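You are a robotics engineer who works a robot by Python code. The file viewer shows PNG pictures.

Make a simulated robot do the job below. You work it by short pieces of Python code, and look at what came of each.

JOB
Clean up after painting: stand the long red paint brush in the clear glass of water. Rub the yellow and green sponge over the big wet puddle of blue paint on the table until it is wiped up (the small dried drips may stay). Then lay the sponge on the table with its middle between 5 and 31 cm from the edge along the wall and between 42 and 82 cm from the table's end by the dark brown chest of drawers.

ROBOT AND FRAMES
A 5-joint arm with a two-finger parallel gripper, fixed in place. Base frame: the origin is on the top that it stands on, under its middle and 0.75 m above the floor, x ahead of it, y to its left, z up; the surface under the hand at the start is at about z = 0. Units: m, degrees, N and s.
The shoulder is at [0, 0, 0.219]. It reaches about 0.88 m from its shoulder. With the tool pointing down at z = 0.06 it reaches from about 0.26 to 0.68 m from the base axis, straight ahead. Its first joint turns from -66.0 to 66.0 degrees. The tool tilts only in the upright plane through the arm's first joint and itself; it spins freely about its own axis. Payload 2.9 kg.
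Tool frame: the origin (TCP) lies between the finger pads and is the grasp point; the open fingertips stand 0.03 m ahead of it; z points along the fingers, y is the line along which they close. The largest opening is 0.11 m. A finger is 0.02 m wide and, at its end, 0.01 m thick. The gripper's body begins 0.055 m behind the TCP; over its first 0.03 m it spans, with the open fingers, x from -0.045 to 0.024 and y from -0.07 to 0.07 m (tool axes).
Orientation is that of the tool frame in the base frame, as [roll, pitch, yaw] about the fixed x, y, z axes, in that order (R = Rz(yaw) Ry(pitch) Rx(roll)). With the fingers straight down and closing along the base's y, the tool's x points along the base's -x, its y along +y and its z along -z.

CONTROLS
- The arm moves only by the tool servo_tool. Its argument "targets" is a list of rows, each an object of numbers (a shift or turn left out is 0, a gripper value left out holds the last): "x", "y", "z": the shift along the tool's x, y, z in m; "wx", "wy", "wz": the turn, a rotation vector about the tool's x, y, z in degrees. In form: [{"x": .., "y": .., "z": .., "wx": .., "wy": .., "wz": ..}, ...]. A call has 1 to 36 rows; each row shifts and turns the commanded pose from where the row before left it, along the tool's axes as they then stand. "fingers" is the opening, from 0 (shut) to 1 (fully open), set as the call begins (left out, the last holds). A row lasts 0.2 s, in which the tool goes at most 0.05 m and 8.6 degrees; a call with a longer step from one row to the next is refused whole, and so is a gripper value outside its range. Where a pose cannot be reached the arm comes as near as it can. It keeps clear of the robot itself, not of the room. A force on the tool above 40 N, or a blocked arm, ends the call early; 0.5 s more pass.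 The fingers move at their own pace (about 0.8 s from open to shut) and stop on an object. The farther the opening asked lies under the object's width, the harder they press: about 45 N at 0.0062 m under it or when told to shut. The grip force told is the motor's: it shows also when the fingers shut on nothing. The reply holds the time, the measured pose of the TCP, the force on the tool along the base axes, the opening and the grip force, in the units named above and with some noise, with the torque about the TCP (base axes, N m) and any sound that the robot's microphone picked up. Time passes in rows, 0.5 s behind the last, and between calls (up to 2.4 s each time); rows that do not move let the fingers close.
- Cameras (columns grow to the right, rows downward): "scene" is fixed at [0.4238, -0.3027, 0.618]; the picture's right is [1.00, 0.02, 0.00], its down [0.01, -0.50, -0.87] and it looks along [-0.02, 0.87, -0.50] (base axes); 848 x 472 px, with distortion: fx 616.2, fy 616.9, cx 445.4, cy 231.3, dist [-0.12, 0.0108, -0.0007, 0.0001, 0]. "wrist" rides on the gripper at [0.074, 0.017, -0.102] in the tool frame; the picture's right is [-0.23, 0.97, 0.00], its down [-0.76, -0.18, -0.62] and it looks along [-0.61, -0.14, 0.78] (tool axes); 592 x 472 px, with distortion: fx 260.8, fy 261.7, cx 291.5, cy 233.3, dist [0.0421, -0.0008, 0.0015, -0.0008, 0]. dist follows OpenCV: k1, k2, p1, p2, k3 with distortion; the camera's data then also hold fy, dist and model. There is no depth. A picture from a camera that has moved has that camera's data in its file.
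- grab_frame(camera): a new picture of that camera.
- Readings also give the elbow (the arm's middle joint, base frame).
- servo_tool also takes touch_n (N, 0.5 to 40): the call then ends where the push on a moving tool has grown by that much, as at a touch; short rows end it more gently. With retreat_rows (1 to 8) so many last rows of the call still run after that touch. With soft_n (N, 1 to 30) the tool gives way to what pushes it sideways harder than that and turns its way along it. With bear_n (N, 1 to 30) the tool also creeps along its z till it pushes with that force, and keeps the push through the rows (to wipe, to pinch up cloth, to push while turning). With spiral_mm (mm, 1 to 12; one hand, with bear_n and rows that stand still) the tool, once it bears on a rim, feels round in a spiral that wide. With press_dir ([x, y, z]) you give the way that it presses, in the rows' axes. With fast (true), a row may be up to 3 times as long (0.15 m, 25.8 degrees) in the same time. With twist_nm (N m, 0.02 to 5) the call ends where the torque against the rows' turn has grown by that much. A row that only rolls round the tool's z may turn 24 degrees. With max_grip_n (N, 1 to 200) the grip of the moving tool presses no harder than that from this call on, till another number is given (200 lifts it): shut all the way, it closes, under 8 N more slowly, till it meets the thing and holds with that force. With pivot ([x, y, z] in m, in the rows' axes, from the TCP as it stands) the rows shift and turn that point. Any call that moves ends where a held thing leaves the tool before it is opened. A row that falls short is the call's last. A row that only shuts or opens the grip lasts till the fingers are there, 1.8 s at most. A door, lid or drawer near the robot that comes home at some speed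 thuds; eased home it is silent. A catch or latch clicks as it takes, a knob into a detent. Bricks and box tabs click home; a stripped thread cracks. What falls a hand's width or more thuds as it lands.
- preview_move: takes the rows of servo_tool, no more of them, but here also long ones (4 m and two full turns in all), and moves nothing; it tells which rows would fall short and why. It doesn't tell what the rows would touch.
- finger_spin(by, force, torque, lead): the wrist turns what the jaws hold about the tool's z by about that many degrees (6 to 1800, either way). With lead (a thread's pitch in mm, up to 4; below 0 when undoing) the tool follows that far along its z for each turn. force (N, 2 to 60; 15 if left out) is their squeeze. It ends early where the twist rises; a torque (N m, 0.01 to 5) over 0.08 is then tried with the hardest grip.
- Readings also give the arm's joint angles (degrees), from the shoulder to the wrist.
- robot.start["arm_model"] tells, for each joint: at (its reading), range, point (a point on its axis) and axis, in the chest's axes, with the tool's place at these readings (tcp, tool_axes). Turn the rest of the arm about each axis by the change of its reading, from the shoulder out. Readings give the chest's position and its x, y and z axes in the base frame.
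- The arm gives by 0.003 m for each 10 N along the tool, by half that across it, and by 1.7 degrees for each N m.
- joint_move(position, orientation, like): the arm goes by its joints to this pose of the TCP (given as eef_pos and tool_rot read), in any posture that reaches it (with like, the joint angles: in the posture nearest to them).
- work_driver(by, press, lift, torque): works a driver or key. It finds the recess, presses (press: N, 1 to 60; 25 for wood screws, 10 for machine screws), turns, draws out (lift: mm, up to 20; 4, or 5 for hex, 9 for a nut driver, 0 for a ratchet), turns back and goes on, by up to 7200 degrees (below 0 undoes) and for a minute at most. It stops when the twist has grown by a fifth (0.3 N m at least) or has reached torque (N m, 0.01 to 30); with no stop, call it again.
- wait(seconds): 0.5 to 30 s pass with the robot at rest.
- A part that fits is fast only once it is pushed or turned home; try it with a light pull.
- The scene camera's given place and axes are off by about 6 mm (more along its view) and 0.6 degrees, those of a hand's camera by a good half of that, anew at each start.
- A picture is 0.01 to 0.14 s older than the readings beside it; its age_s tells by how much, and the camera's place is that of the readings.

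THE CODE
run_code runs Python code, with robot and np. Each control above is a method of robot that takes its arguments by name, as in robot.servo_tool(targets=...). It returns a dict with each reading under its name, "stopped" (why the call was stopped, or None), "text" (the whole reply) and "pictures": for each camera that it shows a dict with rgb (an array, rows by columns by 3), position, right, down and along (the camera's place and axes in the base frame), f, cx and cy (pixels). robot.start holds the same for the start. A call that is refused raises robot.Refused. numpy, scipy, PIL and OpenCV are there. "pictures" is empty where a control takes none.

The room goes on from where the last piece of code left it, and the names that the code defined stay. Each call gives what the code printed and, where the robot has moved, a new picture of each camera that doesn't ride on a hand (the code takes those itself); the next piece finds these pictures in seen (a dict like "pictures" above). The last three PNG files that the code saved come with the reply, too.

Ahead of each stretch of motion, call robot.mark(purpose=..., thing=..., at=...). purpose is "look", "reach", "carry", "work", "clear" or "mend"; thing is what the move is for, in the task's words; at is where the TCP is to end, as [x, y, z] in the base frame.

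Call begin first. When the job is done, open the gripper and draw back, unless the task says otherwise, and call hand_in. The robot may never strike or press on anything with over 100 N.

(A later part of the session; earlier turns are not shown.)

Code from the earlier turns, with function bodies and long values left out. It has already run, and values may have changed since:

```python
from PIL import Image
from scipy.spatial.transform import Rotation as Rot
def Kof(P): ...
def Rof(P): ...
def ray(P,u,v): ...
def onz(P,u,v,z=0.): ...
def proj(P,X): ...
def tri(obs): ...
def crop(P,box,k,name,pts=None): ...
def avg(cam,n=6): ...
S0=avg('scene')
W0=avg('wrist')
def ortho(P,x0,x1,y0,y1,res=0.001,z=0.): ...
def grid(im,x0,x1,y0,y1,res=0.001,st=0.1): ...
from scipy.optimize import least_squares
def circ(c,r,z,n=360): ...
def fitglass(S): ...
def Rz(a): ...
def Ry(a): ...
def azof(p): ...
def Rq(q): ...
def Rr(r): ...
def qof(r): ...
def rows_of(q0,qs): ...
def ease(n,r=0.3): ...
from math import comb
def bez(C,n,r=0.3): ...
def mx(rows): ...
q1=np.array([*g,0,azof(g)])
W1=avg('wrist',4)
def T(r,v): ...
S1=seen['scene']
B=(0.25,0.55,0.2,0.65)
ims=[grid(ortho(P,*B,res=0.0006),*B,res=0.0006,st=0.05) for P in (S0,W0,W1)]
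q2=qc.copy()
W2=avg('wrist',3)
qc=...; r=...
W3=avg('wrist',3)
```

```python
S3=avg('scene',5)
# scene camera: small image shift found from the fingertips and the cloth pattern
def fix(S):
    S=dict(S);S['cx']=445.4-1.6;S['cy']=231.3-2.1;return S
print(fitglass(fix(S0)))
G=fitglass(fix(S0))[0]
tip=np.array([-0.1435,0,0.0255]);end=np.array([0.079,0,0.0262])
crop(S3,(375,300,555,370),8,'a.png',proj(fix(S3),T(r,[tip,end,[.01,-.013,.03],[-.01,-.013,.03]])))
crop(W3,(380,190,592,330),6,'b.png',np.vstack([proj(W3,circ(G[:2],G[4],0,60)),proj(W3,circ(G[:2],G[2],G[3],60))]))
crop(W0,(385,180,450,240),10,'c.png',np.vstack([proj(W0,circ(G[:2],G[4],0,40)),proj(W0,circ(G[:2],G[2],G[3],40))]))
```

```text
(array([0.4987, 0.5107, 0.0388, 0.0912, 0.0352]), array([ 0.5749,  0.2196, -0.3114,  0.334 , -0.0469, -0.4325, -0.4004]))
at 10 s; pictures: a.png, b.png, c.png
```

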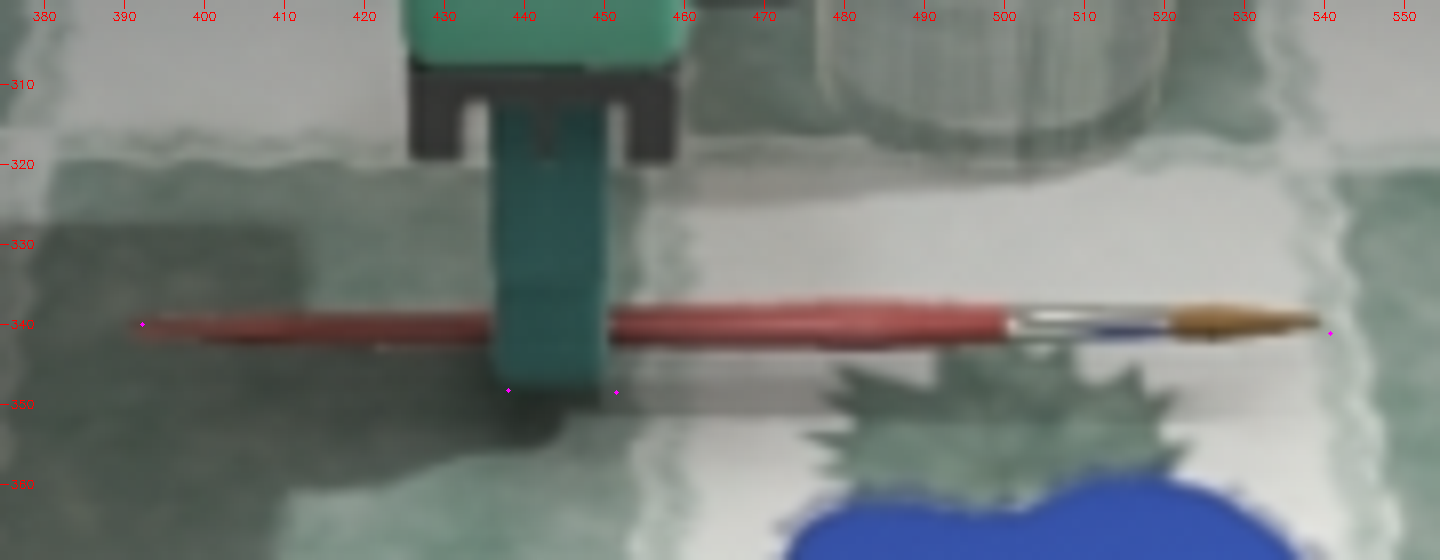

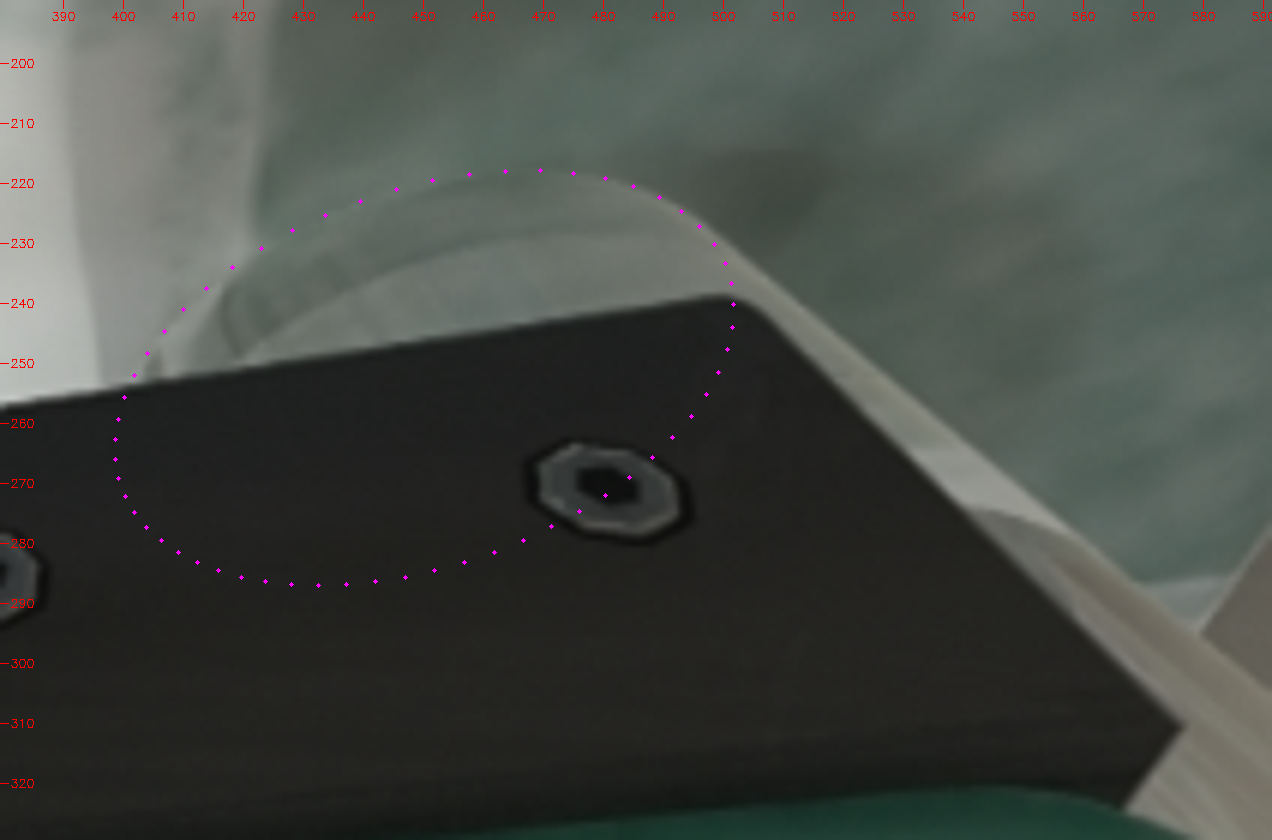

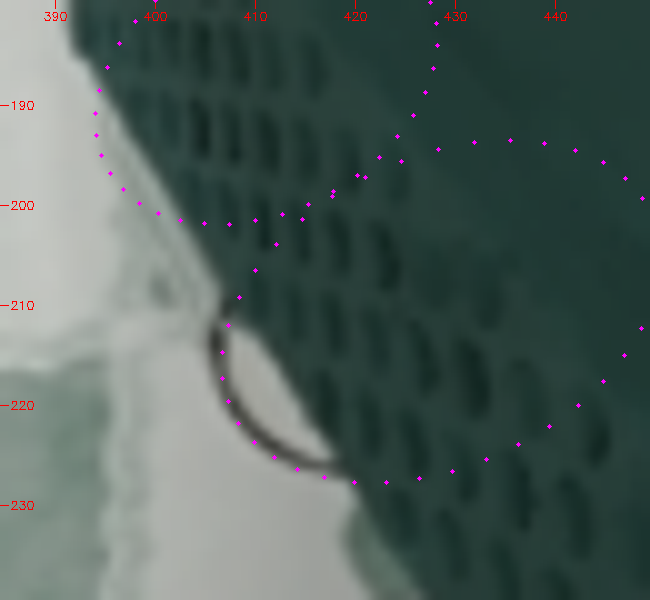

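```python
def fix(S):
    S=dict(S);S['cx']=445.4-2.3;S['cy']=231.3-2.3;return S
tip=np.array([-0.1435,0,0.0245]);end=np.array([0.079,0,0.0262]);ax=(end-tip)/np.linalg.norm(end-tip)
def qbrush(tp,th,guess=(70,-155)):
    h=np.array([np.sin(np.radians(th)),0,np.cos(np.radians(th))])
    f=lambda q:np.r_[q[:3]+Rq(q)@tip-tp,0.2*(Rq(q)@ax-h)]
    return least_squares(f,[.52,.5,.15,*guess],x_scale=[1,1,1,300,300]).x
qa=qbrush([G[0]-0.004,G[1],0.118],24);qb=qbrush([G[0]-0.0215,G[1],0.022],30);qe=qbrush([G[0]-0.022,G[1],0.006],30)
print(qa,qb,qe)
def box(a,b,n=7): return np.array(np.meshgrid(*[np.linspace(i,j,n) for i,j in zip(a,b)])).reshape(3,-1).T
parts=dict(brush=np.linspace(tip,end,60),fing=box([-.01,-.025,-.055],[.01,.025,.03]),body=box([-.045,-.07,-.13],[.024,.07,-.055],9),cam=box([.05,-.01,-.13],[.1,.045,-.08],4))
glass=np.vstack([circ(G[:2],G[4]+(G[2]-G[4])*z/G[3],z,70) for z in np.linspace(0,G[3],16)])
from scipy.spatial import cKDTree
gt=cKDTree(glass)
def chk(qs,tree=gt,names=None):
    for q in qs:
        o={k:q[:3]+v@Rq(q).T for k,v in parts.items() if names is None or k in names};A=np.vstack(list(o.values()))
        print(q.round(3),{k:round(float(tree.query(v)[0].min()),3) for k,v in o.items()},'zmin %.3f ymax %.3f'%(A[:,2].min(),A[:,1].max()),(q[:3]+Rq(q)@tip).round(3))
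qc=qof(r)
C=[qc,[0.385,0.385,0.20,0,25],[0.42,0.41,0.27,5,-75],[qa[0]-0.01,qa[1]-0.01,qa[2]+0.035,55,-150],qa]
qs=bez(C,36,0.13);rows=rows_of(qc,qs);print(mx(rows));chk(qs[::2]);print(robot.preview_move(targets=rows)['text'])
chk(bez([qa,qb],5)+[qe])
```

```text
[   0.5352    0.4941    0.2569   72.3415 -163.9828] [   0.5316    0.4946    0.1561   67.5504 -160.089 ] [   0.5312    0.4945    0.14     67.5591 -160.0788]
(np.float64(0.01738005734490329), np.float64(9.281815425079932))
[ 0.412  0.41   0.044  0.    44.55 ] {'brush': 0.065, 'fing': 0.069, 'body': 0.015, 'cam': 0.114} zmin 0.014 ymax 0.480 [0.556 0.41  0.02 ]
[ 0.41   0.407  0.061  0.033 41.952] {'brush': 0.062, 'fing': 0.073, 'body': 0.031, 'cam': 0.125} zmin 0.031 ymax 0.479 [0.553 0.415 0.036]
[ 0.406  0.404  0.092  0.311 34.831] {'brush': 0.051, 'fing': 0.08, 'body': 0.064, 'cam': 0.151} zmin 0.062 ymax 0.480 [0.547 0.429 0.068]
[ 0.405  0.402  0.125  1.138 23.681] {'brush': 0.031, 'fing': 0.085, 'body': 0.101, 'cam': 0.181} zmin 0.095 ymax 0.482 [0.539 0.454 0.103]
[ 0.406  0.402  0.154  2.66  10.069] {'brush': 0.044, 'fing': 0.095, 'body': 0.133, 'cam': 0.208} zmin 0.123 ymax 0.484 [0.525 0.484 0.136]
[ 0.41   0.405  0.18   4.995 -5.429] {'brush': 0.072, 'fing': 0.105, 'body': 0.159, 'cam': 0.226} zmin 0.147 ymax 0.516 [0.504 0.516 0.168]
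[  0.417   0.409   0.202   8.211 -22.263] {'brush': 0.098, 'fing': 0.111, 'body': 0.179, 'cam': 0.236} zmin 0.165 ymax 0.542 [0.476 0.542 0.196]
[  0.427   0.415   0.22   12.333 -39.908] {'brush': 0.119, 'fing': 0.119, 'body': 0.198, 'cam': 0.243} zmin 0.182 ymax 0.560 [0.443 0.56  0.22 ]
[  0.438   0.423   0.236  17.335 -57.87 ] {'brush': 0.133, 'fing': 0.129, 'body': 0.213, 'cam': 0.248} zmin 0.199 ymax 0.566 [0.411 0.566 0.236]
[  0.451   0.432   0.249  23.148 -75.681] {'brush': 0.141, 'fing': 0.135, 'body': 0.22, 'cam': 0.252} zmin 0.211 ymax 0.562 [0.385 0.562 0.24 ]
[  0.465   0.442   0.259  29.654 -92.901] {'brush': 0.146, 'fing': 0.136, 'body': 0.217, 'cam': 0.252} zmin 0.220 ymax 0.550 [0.37  0.55  0.234]
[   0.479    0.452    0.266   36.689 -109.117] {'brush': 0.144, 'fing': 0.137, 'body': 0.205, 'cam': 0.251} zmin 0.218 ymax 0.535 [0.369 0.535 0.218]
[   0.493    0.463    0.27    44.041 -123.944] {'brush': 0.128, 'fing': 0.139, 'body': 0.189, 'cam': 0.251} zmin 0.197 ymax 0.522 [0.382 0.522 0.197]
[   0.507    0.472    0.271   51.454 -137.024] {'brush': 0.099, 'fing': 0.143, 'body': 0.175, 'cam': 0.251} zmin 0.174 ymax 0.512 [0.406 0.512 0.174]
[   0.519    0.481    0.27    58.622 -148.027] {'brush': 0.067, 'fing': 0.146, 'body': 0.163, 'cam': 0.25} zmin 0.154 ymax 0.520 [0.436 0.508 0.154]
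[   0.528    0.488    0.266   65.193 -156.65 ] {'brush': 0.046, 'fing': 0.147, 'body': 0.153, 'cam': 0.245} zmin 0.136 ymax 0.527 [0.465 0.508 0.136]
[   0.533    0.493    0.261   70.038 -161.927] {'brush': 0.042, 'fing': 0.146, 'body': 0.144, 'cam': 0.239} zmin 0.124 ymax 0.531 [0.486 0.509 0.124]
[   0.535    0.494    0.257   72.103 -163.788] {'brush': 0.044, 'fing': 0.145, 'body': 0.139, 'cam': 0.234} zmin 0.119 ymax 0.532 [0.494 0.511 0.119]
every row is in reach
[   0.535    0.494    0.248   71.906 -163.629] {'brush': 0.038, 'fing': 0.135, 'body': 0.129, 'cam': 0.225} zmin 0.109 ymax 0.533 [0.493 0.511 0.109]
[   0.534    0.494    0.22    70.599 -162.567] {'brush': 0.028, 'fing': 0.107, 'body': 0.105, 'cam': 0.2} zmin 0.083 ymax 0.533 [0.488 0.511 0.083]
[   0.533    0.494    0.193   69.293 -161.505] {'brush': 0.022, 'fing': 0.08, 'body': 0.081, 'cam': 0.174} zmin 0.057 ymax 0.533 [0.483 0.511 0.057]
[   0.532    0.495    0.165   67.986 -160.443] {'brush': 0.016, 'fing': 0.053, 'body': 0.057, 'cam': 0.148} zmin 0.031 ymax 0.533 [0.479 0.511 0.031]
[   0.532    0.495    0.156   67.55  -160.089] {'brush': 0.015, 'fing': 0.044, 'body': 0.05, 'cam': 0.14} zmin 0.022 ymax 0.533 [0.477 0.511 0.022]
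[   0.531    0.495    0.14    67.559 -160.079] {'brush': 0.01, 'fing': 0.03, 'body': 0.036, 'cam': 0.125} zmin 0.006 ymax 0.533 [0.477 0.511 0.006]
at 10 s; pictures: scene
```

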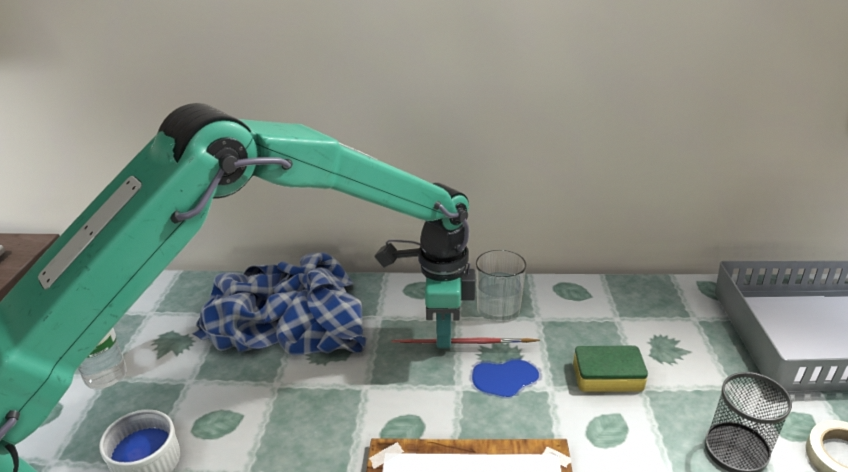

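```python
def dense(C,n=400):
    C=np.array(C,float);m=len(C)-1
    return np.array([sum(comb(m,i)*(1-s)**(m-i)*s**i*C[i] for i in range(m+1)) for s in np.linspace(0,1,n)])
def resamp(D,vp=0.035,vw=8.2,ramp=2.5):
    Rs=Rot.from_matrix([Rq(q) for q in D]);dw=np.degrees((Rs[:-1].inv()*Rs[1:]).magnitude());dp=np.linalg.norm(np.diff(D[:,:3],axis=0),axis=1)
    s=np.r_[0,np.cumsum(((dp/vp)**4+(dw/vw)**4)**.25+1e-9)];n=int(np.ceil(s[-1]+ramp))
    e=ease(n,min(.5,ramp/n))*s[-1]
    return list(np.stack([np.interp(e,s,D[:,i]) for i in range(5)],1))
qs=resamp(dense(C),0.028);rows=rows_of(qc,qs);print(len(rows),mx(rows))
robot.mark(purpose='carry',thing='long red paint brush',at=list(map(float,qe[:3])))
r=robot.servo_tool(targets=rows);print(r['text'],qof(r));qc=qa.copy()
S4=fix(avg('scene',4));W4=avg('wrist',3)
crop(S4,(400,90,620,330),4,'a.png',proj(S4,T(r,[tip,end])))
crop(W4,(0,0,592,330),2,'b.png',proj(W4,T(r,[end])))
```

```text
31 (np.float64(0.02566645864069568), np.float64(8.088190323272217))
t: 16.2
eef_pos: [0.5336, 0.4959, 0.2567]
tool_rot: [-139.5, -66.4, -0.3]
force: [0.1, 0.3, 0.5]
ft_torque: [0.0, 0.01, 0.01]
gripper_width: 0.0055
finger_force: 21.7
joint angles: [-42.8, 37.8, 0.0, 83.4, 0.0, -13.5, -164.0]
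elbow: [0.1672, 0.1571, 0.4692]
joints allow a turn about the tool's z of: [330.0, 0.0]
chest position: [0.0003, 0.0013, 0.2189]
chest axes: [[1.0, 0.0, 0.0], [0.0, 1.0, 0.0], [0.0, 0.0, 1.0]] [   0.5336    0.4959    0.2567   72.2761 -164.0933]
at 16 s; pictures: scene, a.png, b.png
```

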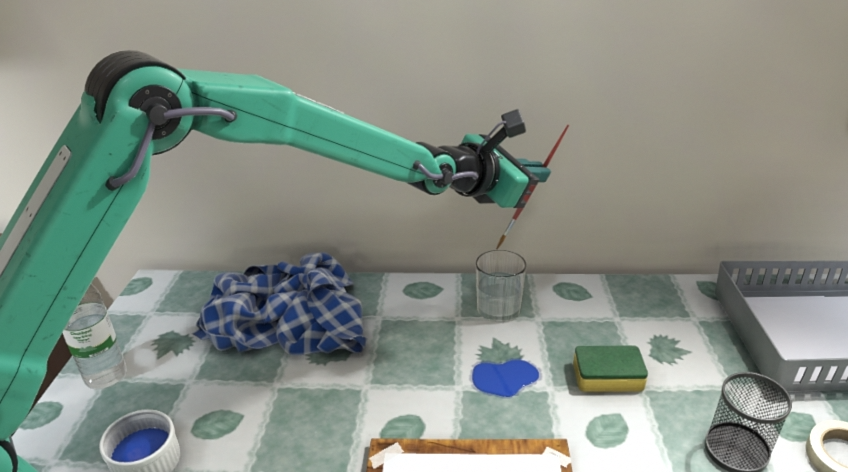

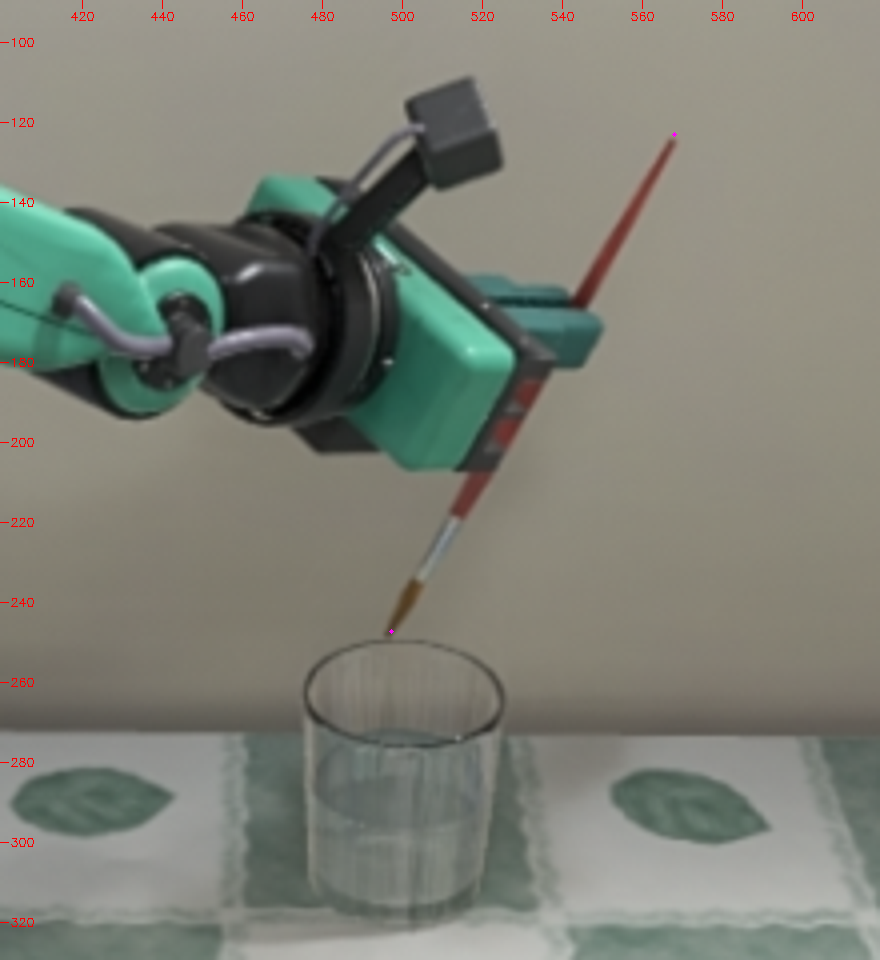

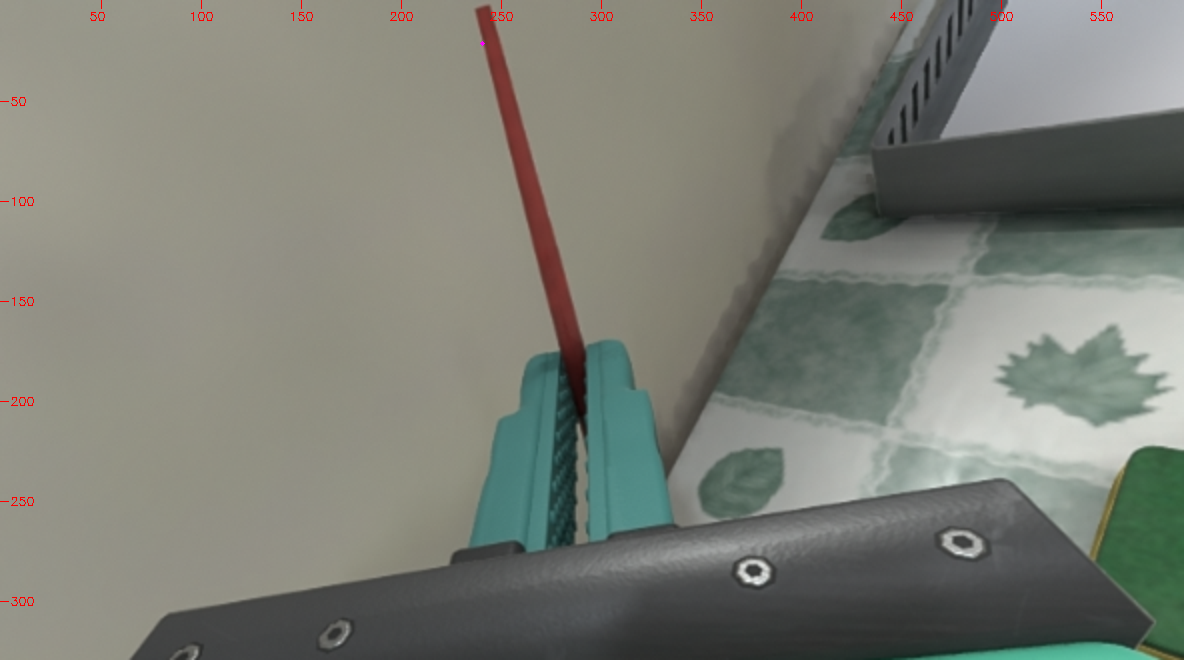

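```python
r=robot.servo_tool(targets=rows_of(qc,bez([qc,qb],7)));print(r['eef_pos'],r['force'],r['ft_torque'],r['stopped'],T(r,tip));qc=qb.copy()
qe=qbrush([G[0]-0.022,G[1],0.009],31)
if not r['stopped']:
    r=robot.servo_tool(targets=rows_of(qc,list(np.linspace(qc,qe,6)[1:])),touch_n=1.5);print(r['text'],T(r,tip))
S5=fix(avg('scene',4));W5=avg('wrist',3)
crop(S5,(440,160,620,335),6,'a.png',proj(S5,T(r,[tip,end])))
crop(W5,(0,0,592,330),2,'b.png',proj(W5,T(r,[end])))
```

```text
[0.5311, 0.4955, 0.1547] [0.2, -0.3, 0.2] [0.01, 0.02, -0.01] None [0.477  0.5117 0.0205]
t: 19.6
eef_pos: [0.5333, 0.4976, 0.1468]
tool_rot: [-140.6, -59.6, -0.7]
force: [-0.1, -1.0, -0.5]
ft_torque: [0.0, 0.02, 0.01]
gripper_width: 0.0055
finger_force: 22.6
joint angles: [-43.0, 47.2, 0.0, 84.3, 0.0, -18.5, -159.5]
elbow: [0.198, 0.1828, 0.4313]
joints allow a turn about the tool's z of: [330.0, -10.0]
chest position: [0.0003, 0.0013, 0.2189]
chest axes: [[1.0, 0.0, 0.0], [0.0, 1.0, 0.0], [0.0, 0.0, 1.0]]
stopped in row 5: the force on the tool changed by as much as was asked; the commanded pose now lies on the row's line, as far along as the tool got [0.4772 0.5138 0.0134]
at 20 s; pictures: scene, a.png, b.png
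```

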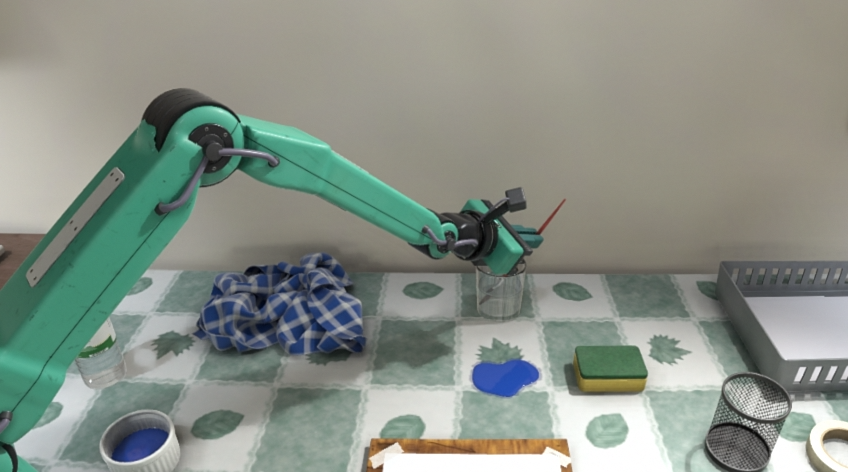

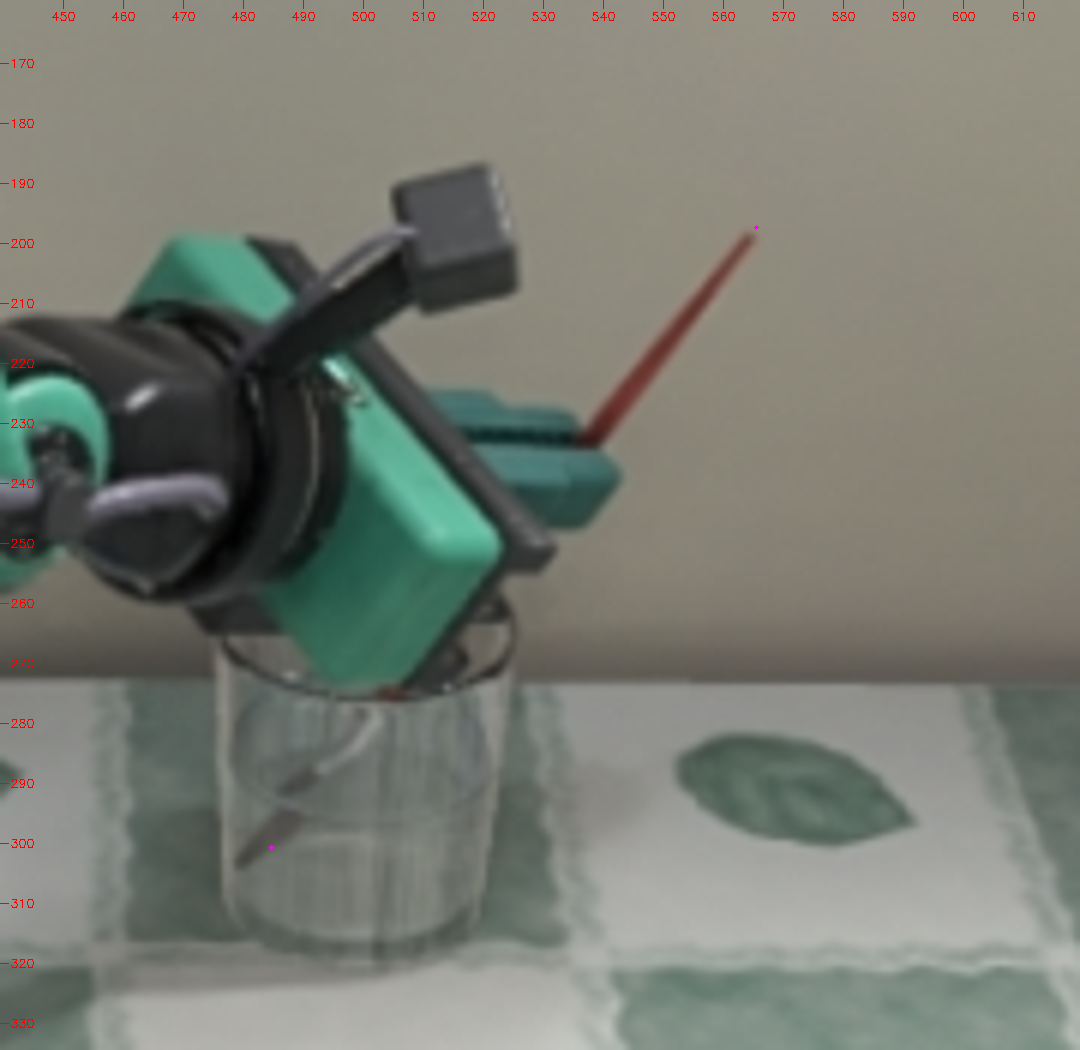

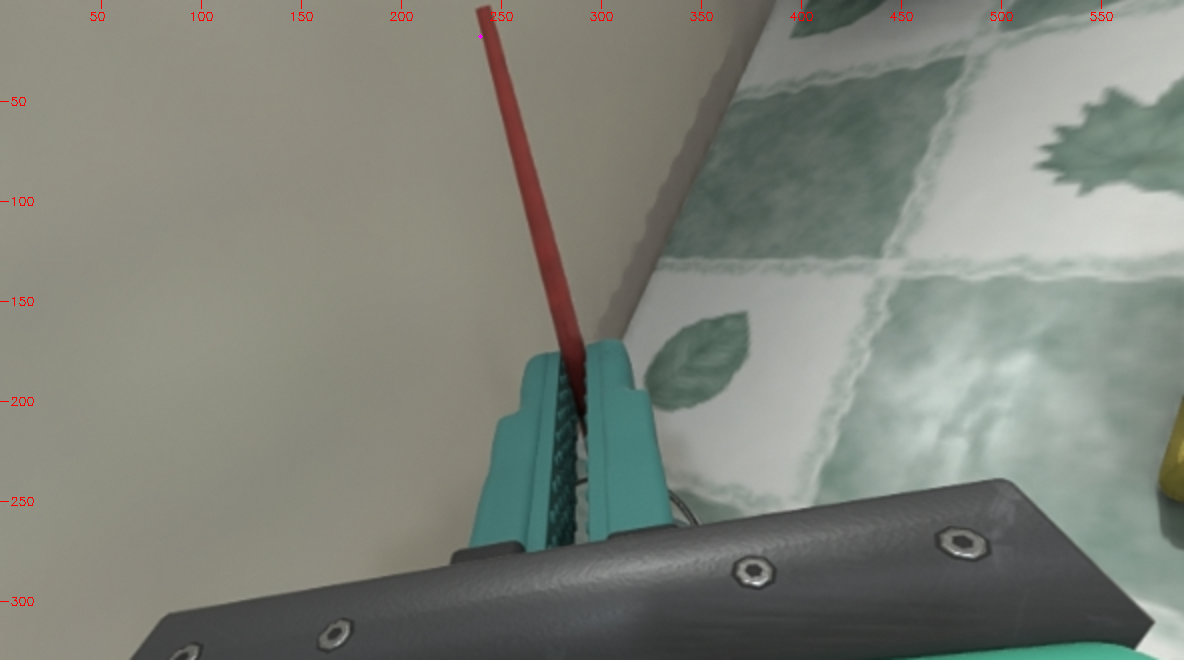

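```python
qc=qof(r)
zt=Rq(qc)[:,2]
q5=qc.copy();q5[:3]+=-0.045*zt+[0,0,0.008];q5[3]-=3
robot.mark(purpose='clear',thing='long red paint brush',at=list(map(float,q5[:3])))
r=robot.servo_tool(targets=[{},{},{}]+rows_of(qc,bez([qc,q5],4)),fingers=0.36);print(r['text']);qc=q5
S6=fix(avg('scene',4));W6=avg('wrist',3)
crop(S6,(440,160,620,335),6,'a.png',proj(S6,circ(G[:2],G[2],G[3],20)))
crop(W6,(0,0,592,330),2,'b.png')
Sf=fix(S0)
def spc(p):
    c=np.array([[-1,1,1],[1,1,1],[1,-1,1],[-1,-1,1],[-1,-1,0],[1,-1,0]])*[p[3]/2,p[4]/2,p[5]]
    return c@Rz(p[2]).T+[p[0],p[1],0]
uv=np.array([[574.3,345.6],[637.3,345],[648.7,374.5],[580.7,375],[578.5,391.4],[644.5,391]])
f=least_squares(lambda p:(proj(Sf,spc(p))-uv).ravel(),[.65,.35,0,.09,.06,.03]);SP=f.x;print(SP,f.fun)
```

```text
t: 21.8
eef_pos: [0.5024, 0.4671, 0.1724]
tool_rot: [-144.5, -57.5, 2.8]
force: [-0.2, -0.6, 0.4]
ft_torque: [0.0, 0.02, 0.0]
gripper_width: 0.0397
finger_force: 0.0
joint angles: [-43.0, 38.4, 0.0, 93.8, 0.0, -16.3, -159.7]
elbow: [0.171, 0.1619, 0.4689]
joints allow a turn about the tool's z of: [330.0, -10.0]
chest position: [0.0003, 0.0013, 0.2189]
chest axes: [[1.0, 0.0, 0.0], [0.0, 1.0, 0.0], [0.0, 0.0, 1.0]]
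[0.648  0.3525 0.1725 0.0938 0.0616 0.0311] [-0.4143 -0.2024  0.218   0.225  -0.1971  0.0359  0.4595 -0.0425 -0.0698
  0.0395 -0.0084 -0.0534]
at 22 s; pictures: scene, a.png, b.png
```

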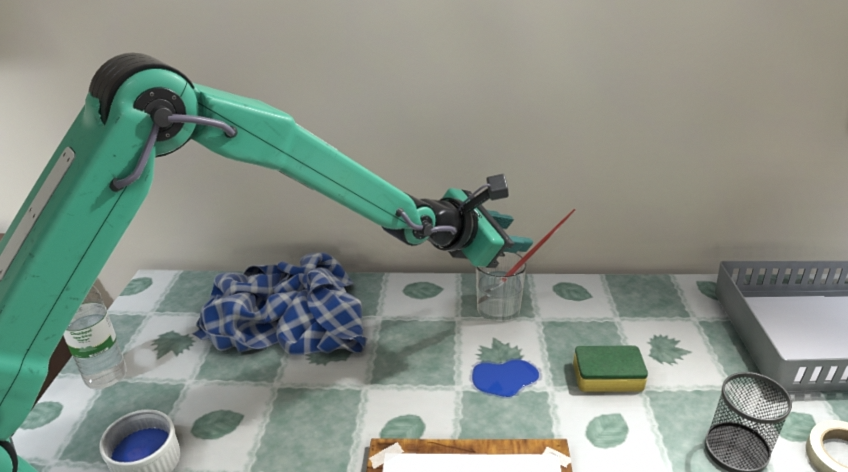

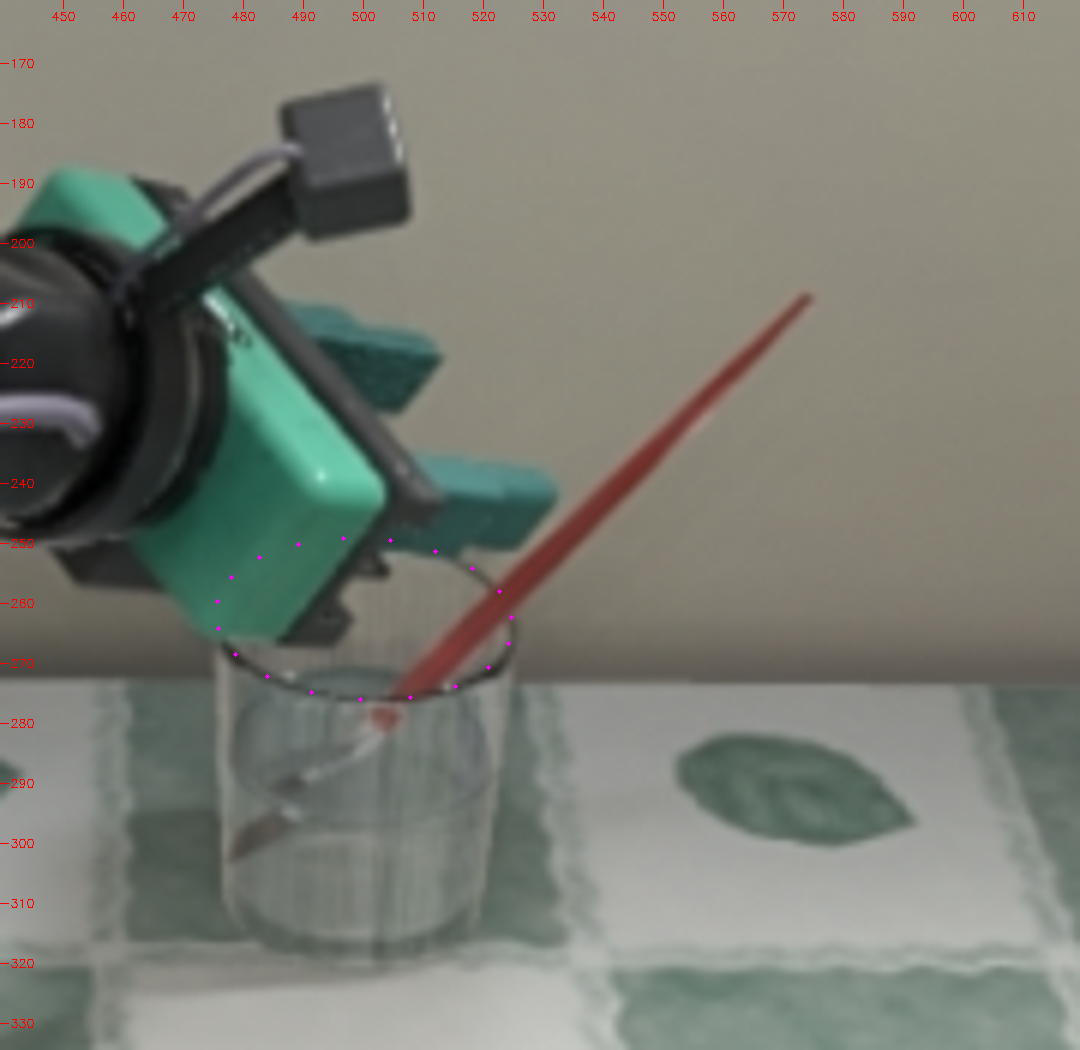

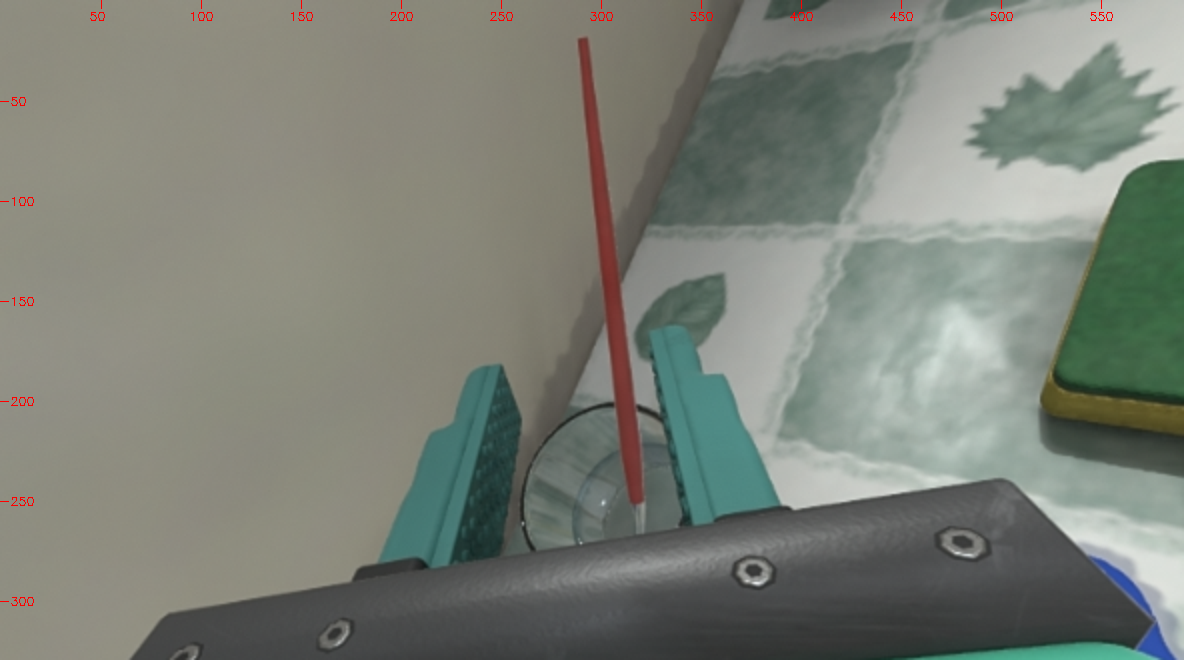

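```python
E,e=tri([(S6,574.5,208.5),(W6,291,18.5)]);print(E,e)
Bt=np.array([G[0]-0.031,G[1]-0.003,0.01]);print(np.linalg.norm(E-Bt),np.degrees(np.arccos((E-Bt)[2]/np.linalg.norm(E-Bt))))
ot=cKDTree(np.vstack([glass,np.linspace(Bt,E,80)]))
def qsp(F,a):
    f=lambda v:np.r_[v[:3]+Rq([*v[:3],a,v[3]])[:,2]*0.03-F,0.2*Rq([*v[:3],a,v[3]])[0,1]]
    v=least_squares(f,[*F,-151],x_scale=[1,1,1,300]).x;return np.array([*v[:3],a,v[3]])
qg=qsp(np.array([0.646,0.3525,0.0145]),16);qp=qg.copy();qp[:3]-=0.05*Rq(qg)[:,2];print(qg,qp,Rq(qg))
parts['fing']=np.vstack([box([-.01,-.065,-.055],[.01,-.02,.03]),box([-.01,.02,-.055],[.01,.065,.03])])
C=[qc,[0.505,0.42,0.19,52,-157],[*(qp[:3]-0.08*Rq(qg)[:,2]),20,qp[4]],qp]
qs=resamp(dense(C),0.028,7);rows=rows_of(qc,qs);print(len(rows),mx(rows));chk(qs,ot,['fing','body','cam'])
print(robot.preview_move(targets=rows_of(qc,qs+[qg]))['text'])
crop(W6,(450,80,592,260),5,'a.png',proj(W6,spc(SP)))
```

```text
[0.6044 0.5043 0.1931] [np.float64(0.0018100139426717287), np.float64(0.0018100139426717055)]
0.2284794714873288 36.75042988491054
[   0.6387    0.3485    0.0433   16.     -150.4183] [   0.6266    0.3419    0.0914   16.     -150.4183] [[ 0.9703 -0.      0.242 ]
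 [-0.0329 -0.9907  0.132 ]
 [ 0.2397 -0.1361 -0.9613]]
12 (np.float64(0.02626759553461368), np.float64(6.1795627530786605))
[   0.503    0.465    0.174   62.897 -159.301] {'fing': 0.051, 'body': 0.092, 'cam': 0.161} zmin 0.131 ymax 0.535 [0.44  0.476 0.043]
[   0.507    0.453    0.177   59.559 -158.603] {'fing': 0.058, 'body': 0.103, 'cam': 0.165} zmin 0.133 ymax 0.523 [0.437 0.461 0.049]
[   0.516    0.433    0.178   53.95  -157.441] {'fing': 0.059, 'body': 0.114, 'cam': 0.164} zmin 0.133 ymax 0.505 [0.436 0.438 0.057]
[   0.529    0.416    0.177   48.381 -156.302] {'fing': 0.055, 'body': 0.12, 'cam': 0.161} zmin 0.131 ymax 0.488 [0.439 0.419 0.062]
[   0.542    0.4      0.173   42.868 -155.19 ] {'fing': 0.049, 'body': 0.123, 'cam': 0.16} zmin 0.127 ymax 0.472 [0.443 0.401 0.067]
[   0.557    0.384    0.168   37.419 -154.108] {'fing': 0.051, 'body': 0.113, 'cam': 0.159} zmin 0.121 ymax 0.456 [0.449 0.386 0.07 ]
[   0.573    0.37     0.16    32.051 -153.066] {'fing': 0.064, 'body': 0.103, 'cam': 0.16} zmin 0.114 ymax 0.441 [0.457 0.373 0.071]
[   0.589    0.358    0.149   26.822 -152.083] {'fing': 0.08, 'body': 0.098, 'cam': 0.163} zmin 0.104 ymax 0.428 [0.467 0.362 0.07 ]
[   0.605    0.347    0.133   21.908 -151.212] {'fing': 0.096, 'body': 0.099, 'cam': 0.167} zmin 0.090 ymax 0.417 [0.477 0.354 0.064]
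[   0.619    0.342    0.112   17.869 -150.589] {'fing': 0.106, 'body': 0.102, 'cam': 0.171} zmin 0.071 ymax 0.410 [0.487 0.349 0.05 ]
[   0.625    0.341    0.097   16.325 -150.429] {'fing': 0.108, 'body': 0.1, 'cam': 0.173} zmin 0.056 ymax 0.410 [0.492 0.349 0.038]
[   0.627    0.342    0.091   16.    -150.418] {'fing': 0.108, 'body': 0.1, 'cam': 0.173} zmin 0.051 ymax 0.411 [0.493 0.35  0.033]
every row is in reach
at 22 s; pictures: scene, a.png
```

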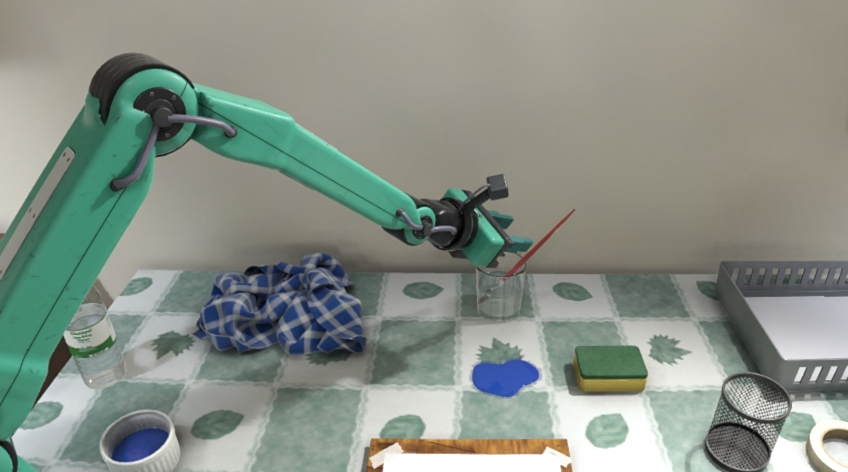

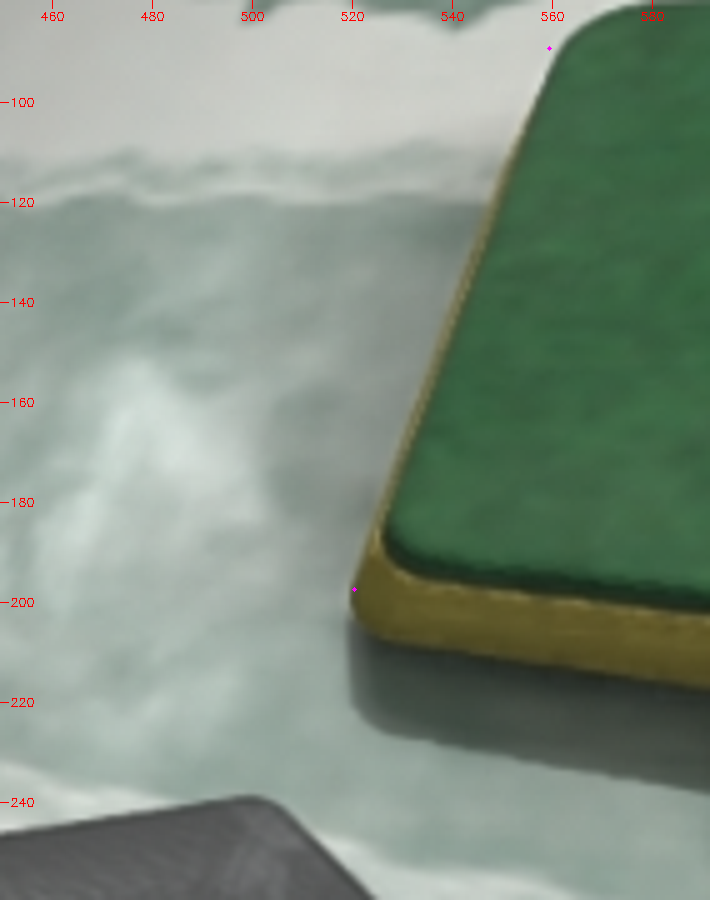

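```python
robot.mark(purpose='reach',thing='yellow and green sponge',at=list(map(float,qg[:3])))
r=robot.servo_tool(targets=rows,fingers=0.8);print(r['text'],qof(r));qc=qp.copy()
S7=fix(avg('scene',4));W7=avg('wrist',4)
crop(W7,(0,0,592,330),3,'a.png',proj(W7,spc(SP)))
crop(S7,(440,180,700,410),5,'b.png',proj(S7,T(r,[[.01,.054,.03],[-.01,.054,.03],[.01,-.044,.03],[-.01,-.044,.03]])))
```

```text
t: 24.7
eef_pos: [0.6251, 0.3401, 0.0914]
tool_rot: [-171.9, -13.9, -2.0]
force: [-0.3, 0.9, 0.5]
ft_torque: [0.01, 0.03, 0.02]
gripper_width: 0.0883
finger_force: 0.1
joint angles: [-28.5, 64.7, 0.0, 39.2, 0.0, 60.1, -150.5]
elbow: [0.2802, 0.1534, 0.3357]
joints allow a turn about the tool's z of: [320.0, -20.0]
chest position: [0.0003, 0.0013, 0.2189]
chest axes: [[1.0, 0.0, 0.0], [0.0, 1.0, 0.0], [0.0, 0.0, 1.0]] [   0.6251    0.3401    0.0914   16.0476 -150.4359]
at 25 s; pictures: scene, a.png, b.png
```

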